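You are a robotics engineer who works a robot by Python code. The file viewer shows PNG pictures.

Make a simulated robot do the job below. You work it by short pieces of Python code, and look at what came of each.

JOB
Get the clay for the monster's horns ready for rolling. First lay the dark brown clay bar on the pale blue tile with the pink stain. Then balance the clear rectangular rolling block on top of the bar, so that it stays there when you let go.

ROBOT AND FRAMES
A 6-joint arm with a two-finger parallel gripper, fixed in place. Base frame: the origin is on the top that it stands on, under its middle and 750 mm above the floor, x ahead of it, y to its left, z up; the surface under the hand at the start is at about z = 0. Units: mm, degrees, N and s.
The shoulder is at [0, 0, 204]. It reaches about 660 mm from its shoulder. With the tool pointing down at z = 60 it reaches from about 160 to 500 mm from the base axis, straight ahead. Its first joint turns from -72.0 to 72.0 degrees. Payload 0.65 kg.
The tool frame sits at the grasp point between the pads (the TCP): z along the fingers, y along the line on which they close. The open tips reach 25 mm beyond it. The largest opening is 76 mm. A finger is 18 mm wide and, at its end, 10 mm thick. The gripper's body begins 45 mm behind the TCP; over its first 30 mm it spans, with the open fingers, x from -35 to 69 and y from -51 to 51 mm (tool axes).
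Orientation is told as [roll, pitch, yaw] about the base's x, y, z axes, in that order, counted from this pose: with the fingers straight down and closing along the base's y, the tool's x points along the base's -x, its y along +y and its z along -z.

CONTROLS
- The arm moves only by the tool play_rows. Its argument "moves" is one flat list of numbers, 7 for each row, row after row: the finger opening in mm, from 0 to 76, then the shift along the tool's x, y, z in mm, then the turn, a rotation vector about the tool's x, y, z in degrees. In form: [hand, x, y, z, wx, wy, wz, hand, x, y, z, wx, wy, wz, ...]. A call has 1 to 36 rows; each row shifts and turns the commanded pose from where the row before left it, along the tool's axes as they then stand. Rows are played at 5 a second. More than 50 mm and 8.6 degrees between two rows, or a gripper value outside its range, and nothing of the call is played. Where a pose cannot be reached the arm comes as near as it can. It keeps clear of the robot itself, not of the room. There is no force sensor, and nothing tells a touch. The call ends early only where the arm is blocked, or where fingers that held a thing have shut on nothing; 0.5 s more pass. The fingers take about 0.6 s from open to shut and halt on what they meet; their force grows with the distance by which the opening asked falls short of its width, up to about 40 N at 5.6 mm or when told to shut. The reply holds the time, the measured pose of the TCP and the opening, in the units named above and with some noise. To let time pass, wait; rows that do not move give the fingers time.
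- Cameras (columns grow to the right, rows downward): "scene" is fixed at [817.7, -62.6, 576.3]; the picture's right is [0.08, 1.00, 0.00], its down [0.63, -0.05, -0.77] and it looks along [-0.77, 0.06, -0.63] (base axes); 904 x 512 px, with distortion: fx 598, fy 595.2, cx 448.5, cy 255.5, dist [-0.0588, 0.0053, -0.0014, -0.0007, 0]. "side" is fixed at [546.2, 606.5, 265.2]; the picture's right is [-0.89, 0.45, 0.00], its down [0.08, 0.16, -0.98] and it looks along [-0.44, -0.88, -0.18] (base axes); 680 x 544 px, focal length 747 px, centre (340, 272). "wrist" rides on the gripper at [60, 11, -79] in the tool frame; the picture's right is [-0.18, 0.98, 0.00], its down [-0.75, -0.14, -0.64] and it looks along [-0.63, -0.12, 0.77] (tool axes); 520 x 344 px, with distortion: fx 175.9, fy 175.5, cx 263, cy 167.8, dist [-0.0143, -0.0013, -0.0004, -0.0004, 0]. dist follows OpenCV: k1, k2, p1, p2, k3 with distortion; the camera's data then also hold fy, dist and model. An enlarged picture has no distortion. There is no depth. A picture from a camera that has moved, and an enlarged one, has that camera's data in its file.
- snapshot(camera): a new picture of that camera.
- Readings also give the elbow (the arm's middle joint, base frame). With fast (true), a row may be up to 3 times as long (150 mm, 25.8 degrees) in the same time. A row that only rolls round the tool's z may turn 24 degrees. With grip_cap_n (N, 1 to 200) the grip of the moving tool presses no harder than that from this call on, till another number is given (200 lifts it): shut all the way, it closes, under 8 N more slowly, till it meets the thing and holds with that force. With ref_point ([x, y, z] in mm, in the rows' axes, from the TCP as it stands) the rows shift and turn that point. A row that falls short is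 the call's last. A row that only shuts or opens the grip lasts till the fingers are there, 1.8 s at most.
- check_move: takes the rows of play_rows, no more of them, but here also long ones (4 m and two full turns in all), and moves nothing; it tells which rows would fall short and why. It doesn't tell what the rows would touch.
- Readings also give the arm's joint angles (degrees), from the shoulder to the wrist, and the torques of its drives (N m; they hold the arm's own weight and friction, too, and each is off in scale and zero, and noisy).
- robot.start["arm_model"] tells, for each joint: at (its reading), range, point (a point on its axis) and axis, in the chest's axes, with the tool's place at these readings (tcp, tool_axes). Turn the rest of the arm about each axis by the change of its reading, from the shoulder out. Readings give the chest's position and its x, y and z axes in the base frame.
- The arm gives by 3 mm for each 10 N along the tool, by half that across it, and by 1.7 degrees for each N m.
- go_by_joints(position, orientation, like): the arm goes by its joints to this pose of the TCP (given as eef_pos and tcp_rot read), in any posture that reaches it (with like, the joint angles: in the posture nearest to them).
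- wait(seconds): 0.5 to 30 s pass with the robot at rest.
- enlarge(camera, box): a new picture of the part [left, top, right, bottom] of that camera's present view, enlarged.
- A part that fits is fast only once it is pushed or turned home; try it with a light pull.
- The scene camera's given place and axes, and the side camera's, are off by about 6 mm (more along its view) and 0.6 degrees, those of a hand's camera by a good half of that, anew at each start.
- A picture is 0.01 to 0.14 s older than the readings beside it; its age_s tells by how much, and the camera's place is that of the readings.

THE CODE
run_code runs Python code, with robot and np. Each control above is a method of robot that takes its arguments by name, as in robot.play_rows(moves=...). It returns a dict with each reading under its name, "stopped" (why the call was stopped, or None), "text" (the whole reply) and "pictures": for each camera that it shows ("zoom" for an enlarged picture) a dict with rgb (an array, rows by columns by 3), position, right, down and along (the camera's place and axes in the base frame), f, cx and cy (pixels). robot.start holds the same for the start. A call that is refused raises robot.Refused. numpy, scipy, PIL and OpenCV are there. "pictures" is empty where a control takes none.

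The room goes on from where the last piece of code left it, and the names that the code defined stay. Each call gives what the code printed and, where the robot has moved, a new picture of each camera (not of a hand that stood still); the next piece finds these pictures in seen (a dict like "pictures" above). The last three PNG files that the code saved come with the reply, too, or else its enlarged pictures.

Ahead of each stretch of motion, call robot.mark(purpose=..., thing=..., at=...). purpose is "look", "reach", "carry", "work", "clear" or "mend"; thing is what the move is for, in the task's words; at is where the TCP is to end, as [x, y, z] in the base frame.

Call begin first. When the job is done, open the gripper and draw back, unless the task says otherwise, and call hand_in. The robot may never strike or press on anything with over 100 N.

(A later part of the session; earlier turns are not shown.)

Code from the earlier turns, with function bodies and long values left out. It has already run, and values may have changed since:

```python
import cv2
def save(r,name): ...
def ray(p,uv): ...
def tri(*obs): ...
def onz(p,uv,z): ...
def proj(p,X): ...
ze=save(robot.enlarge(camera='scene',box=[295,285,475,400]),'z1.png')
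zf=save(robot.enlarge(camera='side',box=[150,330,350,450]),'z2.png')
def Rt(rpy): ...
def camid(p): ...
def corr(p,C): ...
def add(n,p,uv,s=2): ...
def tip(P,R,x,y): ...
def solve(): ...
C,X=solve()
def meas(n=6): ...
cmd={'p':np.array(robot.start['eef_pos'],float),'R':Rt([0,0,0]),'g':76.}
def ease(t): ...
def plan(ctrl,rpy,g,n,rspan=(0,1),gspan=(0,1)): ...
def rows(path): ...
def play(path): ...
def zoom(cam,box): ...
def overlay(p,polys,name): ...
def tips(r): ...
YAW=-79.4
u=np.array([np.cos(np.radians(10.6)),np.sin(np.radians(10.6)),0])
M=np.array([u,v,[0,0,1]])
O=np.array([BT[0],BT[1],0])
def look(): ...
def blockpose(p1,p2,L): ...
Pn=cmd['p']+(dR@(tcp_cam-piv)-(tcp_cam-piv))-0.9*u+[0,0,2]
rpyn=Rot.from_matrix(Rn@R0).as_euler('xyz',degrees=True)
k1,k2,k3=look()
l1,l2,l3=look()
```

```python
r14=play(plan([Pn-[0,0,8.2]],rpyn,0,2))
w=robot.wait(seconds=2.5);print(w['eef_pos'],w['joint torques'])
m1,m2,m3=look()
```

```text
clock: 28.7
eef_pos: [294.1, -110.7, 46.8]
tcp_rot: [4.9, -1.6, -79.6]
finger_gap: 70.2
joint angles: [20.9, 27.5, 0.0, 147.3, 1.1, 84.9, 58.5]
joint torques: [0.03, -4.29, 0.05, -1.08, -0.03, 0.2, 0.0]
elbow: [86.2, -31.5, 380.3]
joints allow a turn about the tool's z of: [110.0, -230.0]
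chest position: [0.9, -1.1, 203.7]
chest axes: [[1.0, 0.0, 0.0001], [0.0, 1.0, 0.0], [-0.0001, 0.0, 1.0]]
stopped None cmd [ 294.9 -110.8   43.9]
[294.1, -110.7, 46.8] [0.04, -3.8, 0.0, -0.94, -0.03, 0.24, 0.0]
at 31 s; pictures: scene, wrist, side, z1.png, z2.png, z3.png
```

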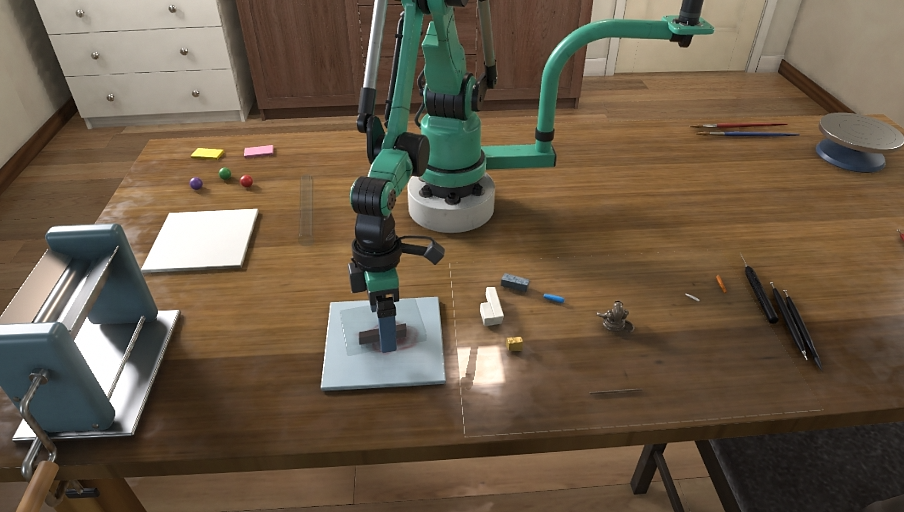

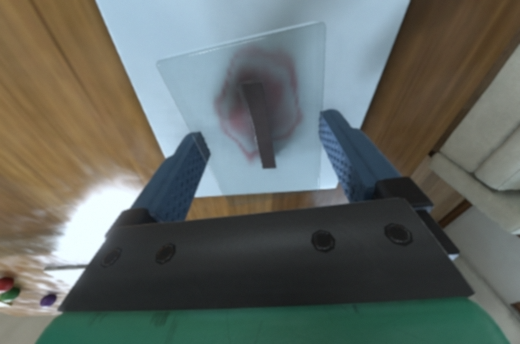

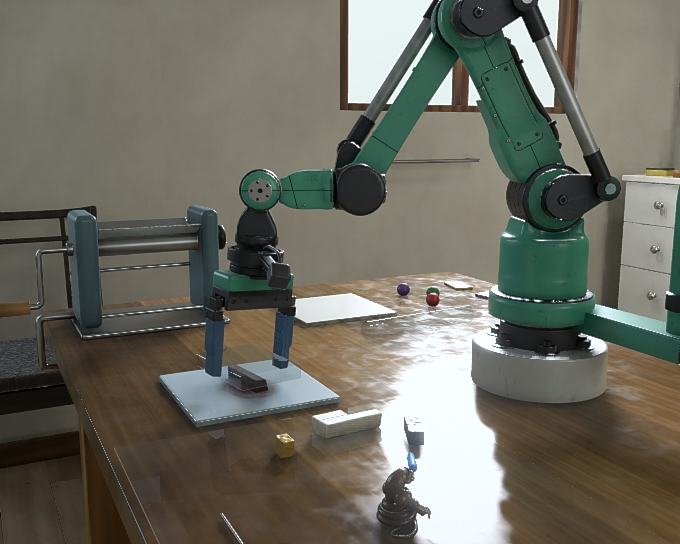

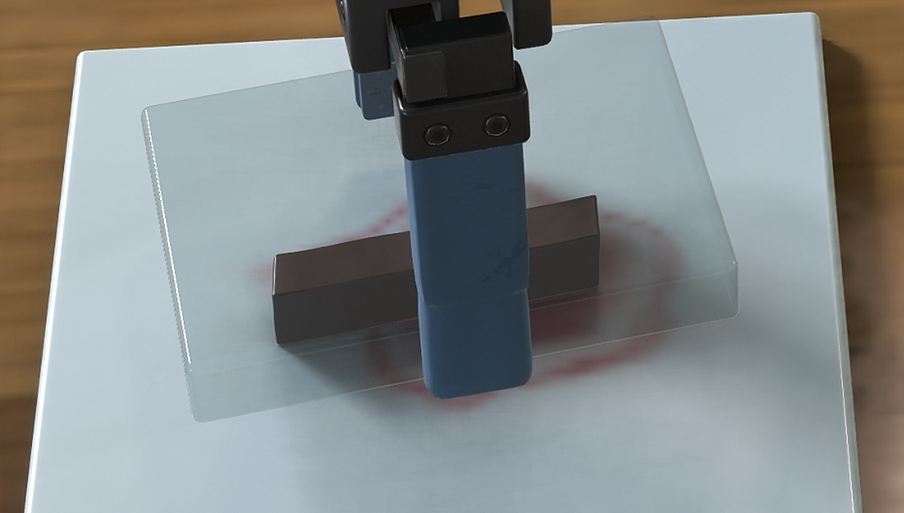

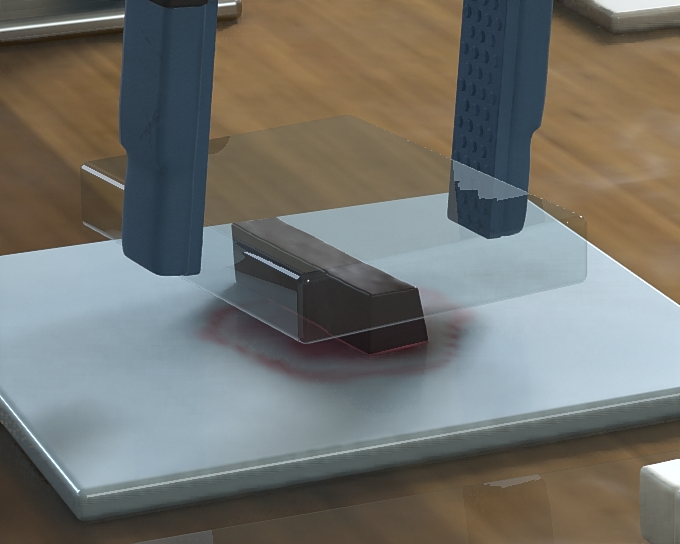

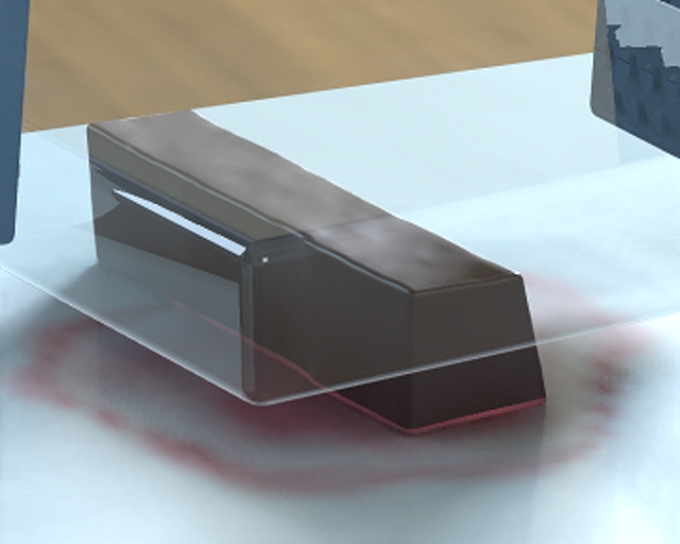

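```python
r15=play(plan([Pn-[0,0,2.9]],rpyn,0,3))
robot.mark(purpose='clear',thing='clear rectangular rolling block',at=cmd['p'].tolist())
r16=play([(cmd['p'],cmd['R'],76)])
n0=zoom('side',[180,320,320,432])
w=robot.wait(seconds=2)
n1,n2,n3=look()
print(np.abs(cv2.GaussianBlur(n0['rgb'].astype(float)-n2['rgb'],(0,0),1.5)).max())
```

```text
clock: 31.9
eef_pos: [296.5, -110.8, 48.9]
tcp_rot: [4.8, -1.7, -79.6]
finger_gap: 70.2
joint angles: [20.9, 27.3, 0.0, 147.0, 1.1, 85.0, 58.6]
joint torques: [-0.07, -4.85, -0.05, -2.81, 0.04, 0.0, 0.03]
elbow: [86.5, -35.2, 380.8]
joints allow a turn about the tool's z of: [110.0, -230.0]
chest position: [0.9, -1.1, 203.7]
chest axes: [[1.0, 0.0, 0.0], [0.0, 1.0, 0.0], [0.0, 0.0, 1.0]]
stopped None cmd [ 294.9 -110.8   49.2]
clock: 32.7
eef_pos: [296.5, -110.8, 48.9]
tcp_rot: [4.8, -1.7, -79.6]
finger_gap: 76.0
joint angles: [20.9, 27.3, 0.0, 147.0, 1.1, 85.0, 58.6]
joint torques: [-0.03, -5.25, 0.08, -2.69, 0.06, -0.07, 0.0]
elbow: [86.5, -35.2, 380.8]
joints allow a turn about the tool's z of: [110.0, -230.0]
chest position: [0.9, -1.1, 203.7]
chest axes: [[1.0, 0.0, 0.0], [0.0, 1.0, 0.0], [0.0, 0.0, 1.0]]
stopped None cmd [ 294.9 -110.8   49.2]
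15.696239917477456
at 35 s; pictures: scene, wrist, side, z1.png, z2.png, z3.png
```

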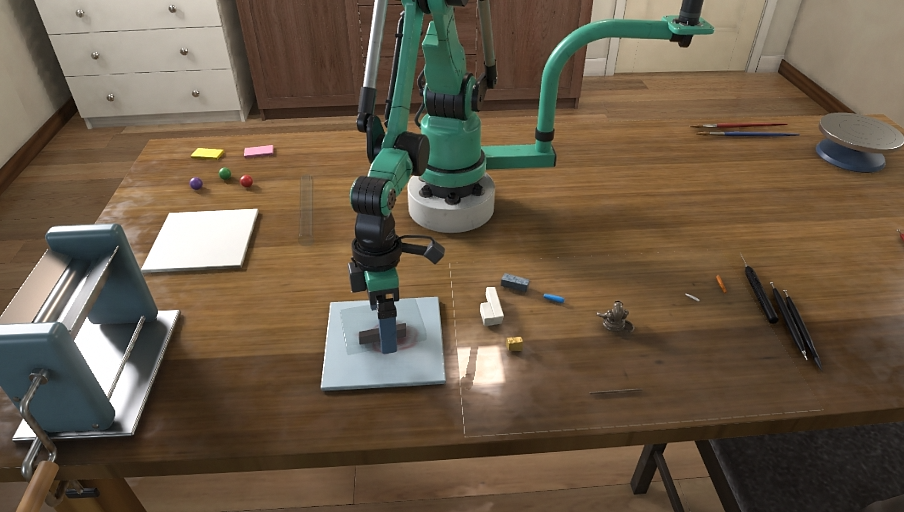

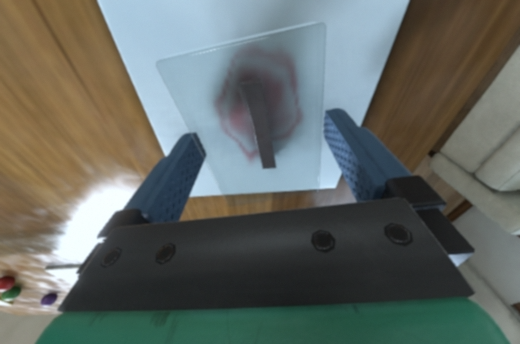

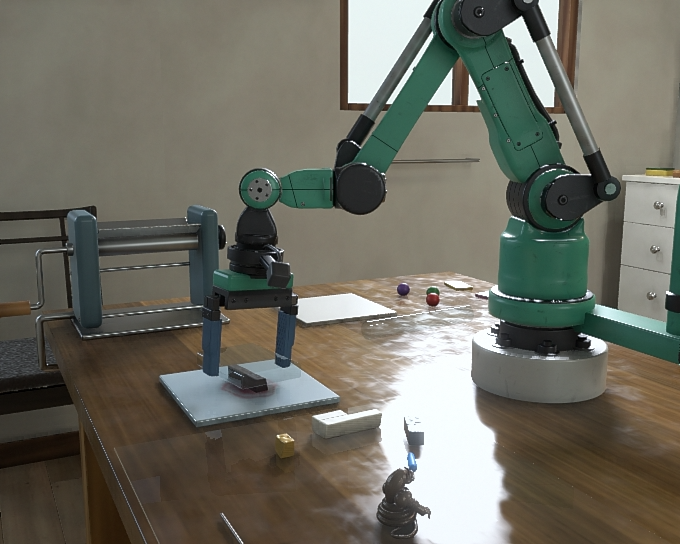

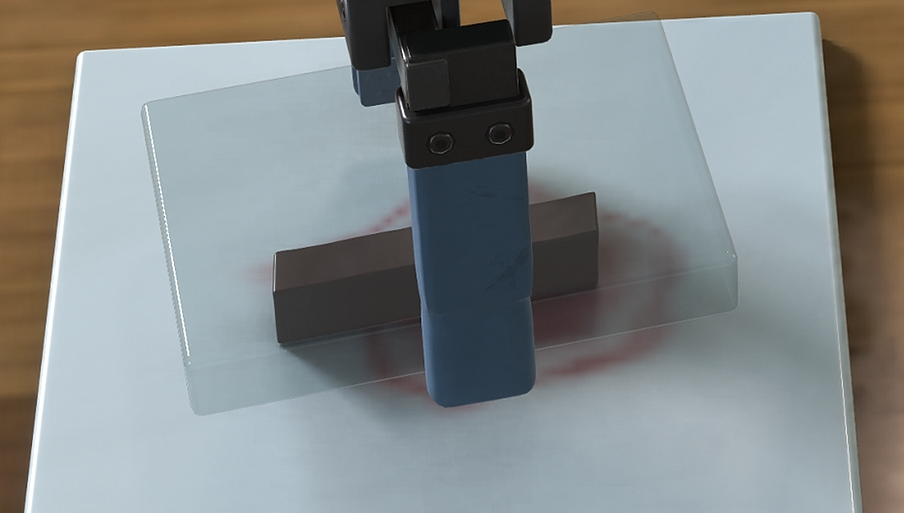

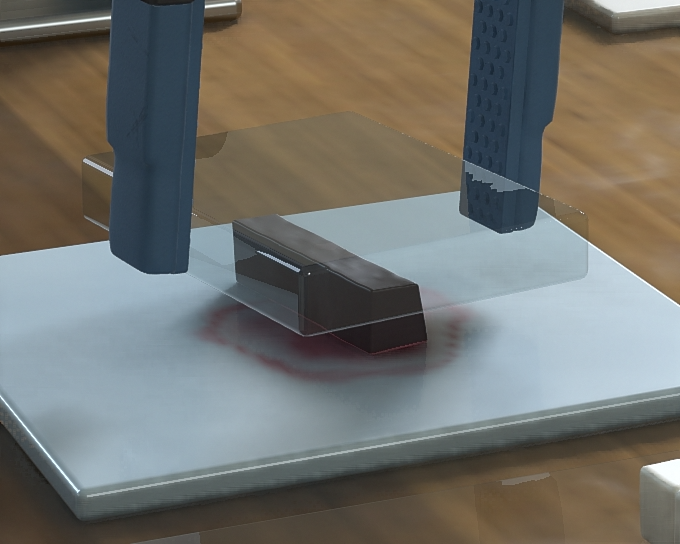

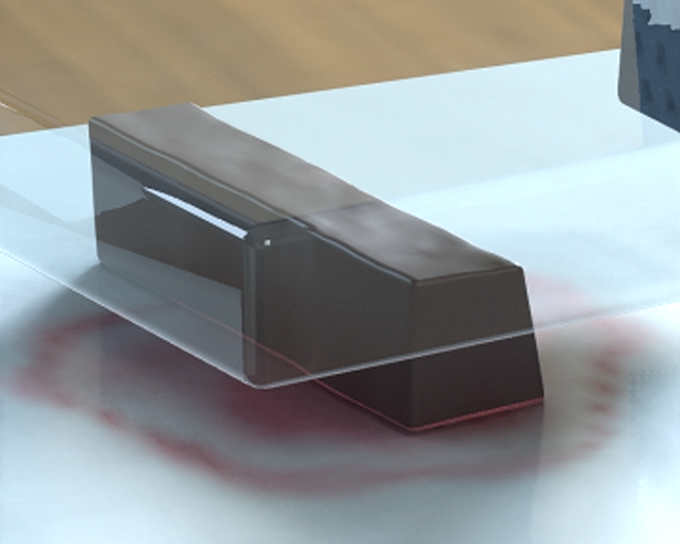

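```python
c,n=blockpose(n1,n2,(('A',(143,104),(348,111)),('B',(655,12),(587,212)),('C',(735,254),(306,269)),('D',(188,364),(84,159)),('Cb',(738,307),(306,336)),('Db',(195,416),(84,218))))
def drift(a,b):
    out=[]
    for (l,t,r,bt_) in ((74,145,106,228),(280,318,345,345),(560,195,600,290)):
        A=cv2.cvtColor(a['rgb'],cv2.COLOR_RGB2GRAY).astype(np.float32)[t:bt_,l:r];B=cv2.cvtColor(b['rgb'],cv2.COLOR_RGB2GRAY).astype(np.float32)[t:bt_,l:r]
        W=np.eye(2,3,dtype=np.float32);cc,W=cv2.findTransformECC(A,B,W,cv2.MOTION_TRANSLATION);out.append(np.round(W[:,2].astype(float)/4.8,3).tolist())
    return out
print('drift mm',drift(n0,n2))
```

```text
A [0.07, 0.07] [-35.3 -49.1  36.9]
B [0.32, 0.32] [-35.1  49.4  36.7]
C [0.04, 0.04] [32.7 49.1 38.2]
D [0.02, 0.02] [ 32.3 -49.5  37.6]
Cb [0.2, 0.2] [33.  49.2 24.3]
Db [0.14, 0.14] [ 32.5 -49.8  24.1]
top centre [-1.4 -0.  37.3] tilt u,v [-1.  -0.1] bottom centre [-1.1  0.  23.3]
drift mm [[0.024, -0.08], [-0.005, -0.063], [-0.015, -0.015]]
at 35 s; pictures: none, as the robot has not moved
```

```python
robot.wait(seconds=3)
o2=zoom('side',[180,320,320,432]);print('drift mm',drift(n2,o2))
```

```text
drift mm [[-0.001, -0.001], [-0.006, -0.003], [0.002, 0.001]]
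at 38 s; pictures: scene, wrist, side, 121_zoom.png
```

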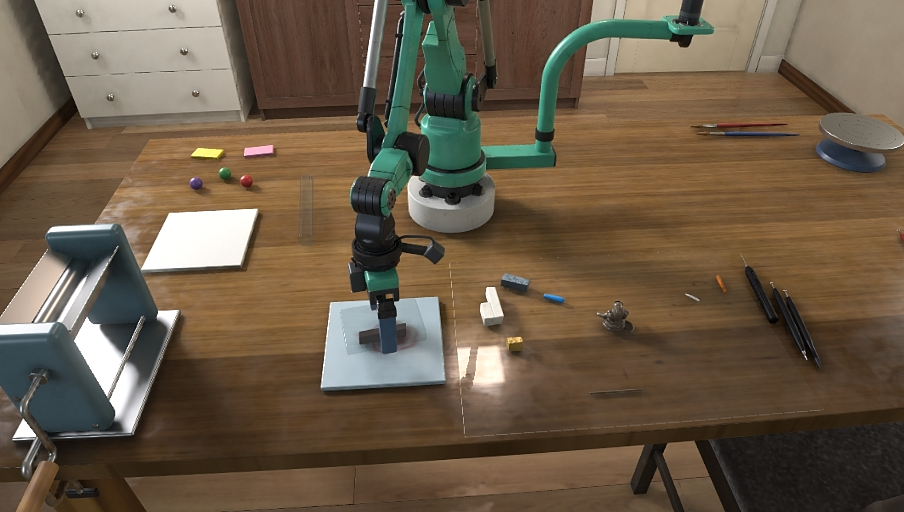

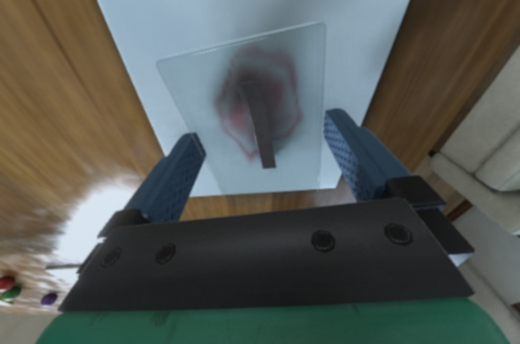

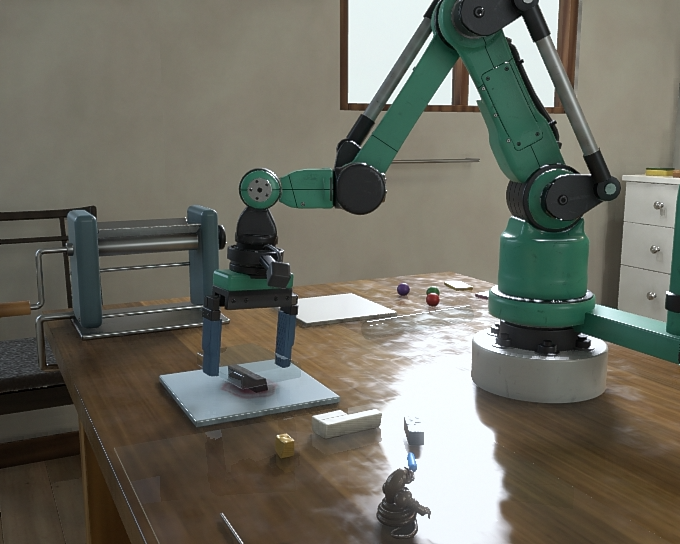

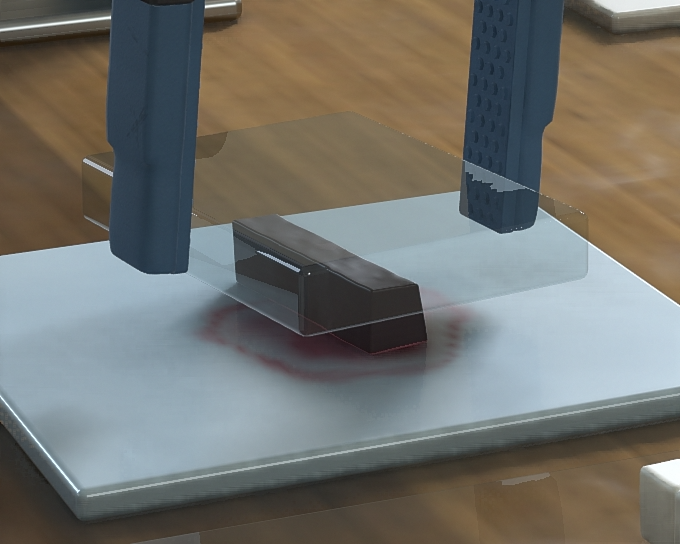

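```python
E=cmd['p']+np.array([0,0,110.])-5*u
robot.mark(purpose='clear',thing='clear rectangular rolling block',at=E.tolist())
r17=play(plan([E],[0,0,YAW],76,10,(.4,1)))
robot.wait(seconds=2)
p1,p2,p3=look();print('drift mm',drift(o2,p2))
```

```text
clock: 40.1
eef_pos: [290.5, -111.1, 158.9]
tcp_rot: [0.3, -0.2, -79.4]
finger_gap: 76.0
joint angles: [20.9, 7.5, 0.0, 112.8, 0.0, 89.7, 58.6]
joint torques: [-0.01, -4.87, 0.08, -3.95, 0.04, -0.04, 0.01]
elbow: [22.6, -9.5, 398.5]
joints allow a turn about the tool's z of: [110.0, -230.0]
chest position: [0.9, -1.1, 203.7]
chest axes: [[1.0, 0.0, 0.0], [0.0, 1.0, 0.0], [0.0, 0.0, 1.0]]
stopped None cmd [ 290.  -111.7  159.2]
drift mm [[-0.001, 0.001], [0.0, 0.001], [-0.01, 0.009]]
at 42 s; pictures: scene, wrist, side, z1.png, z2.png, z3.png
```

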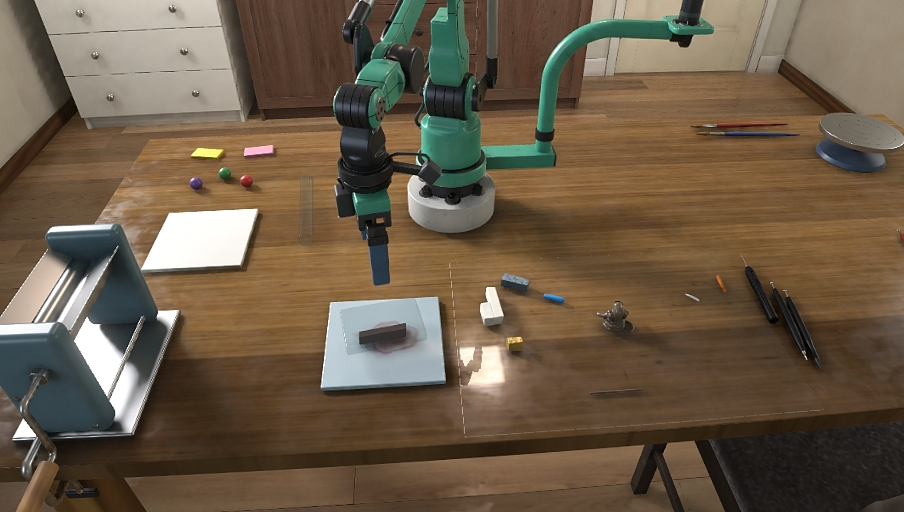

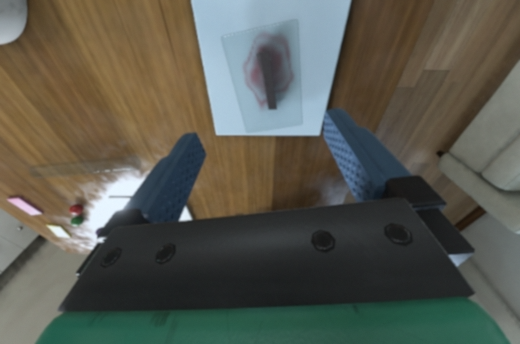

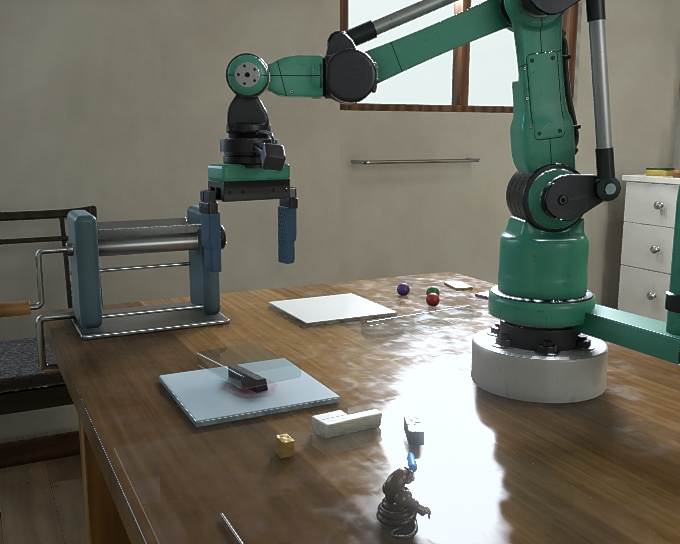

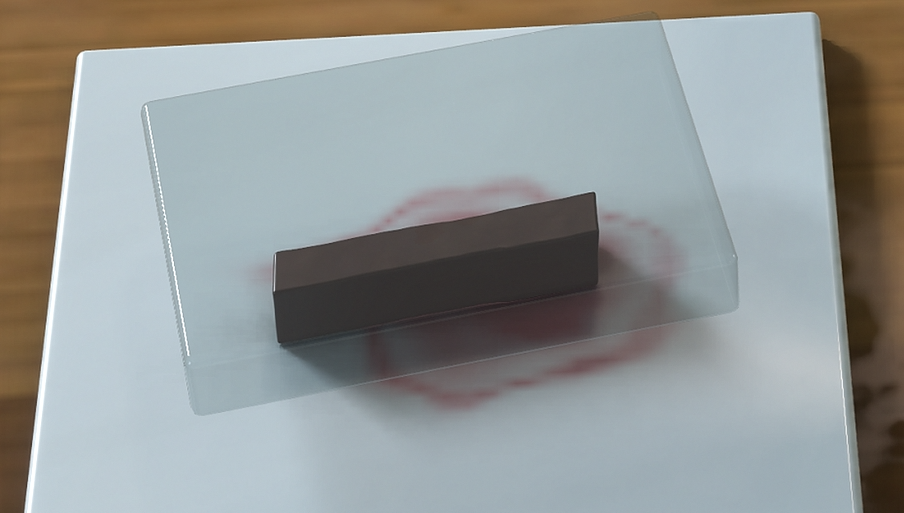

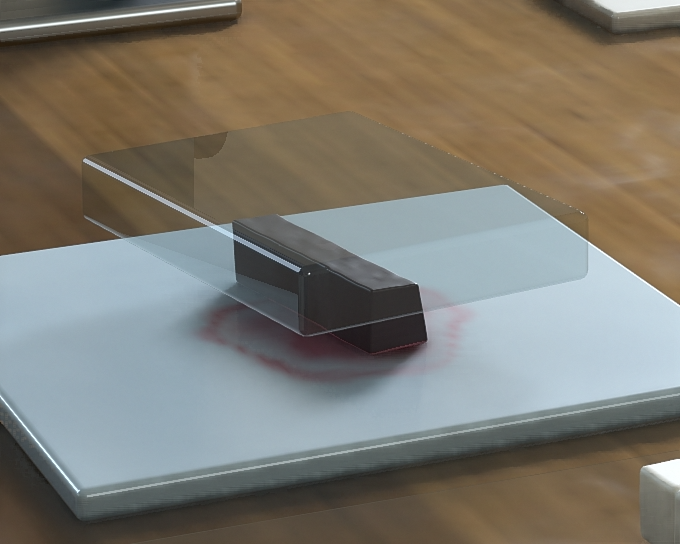

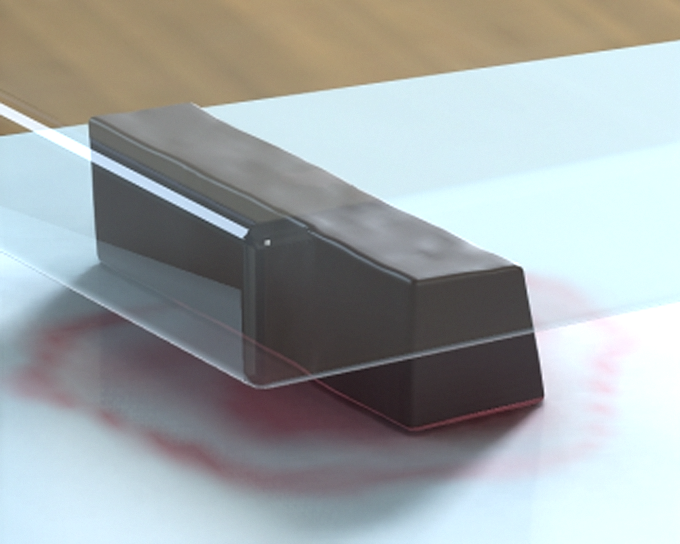

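Request:
hand_in()

```text
Handed in.
```

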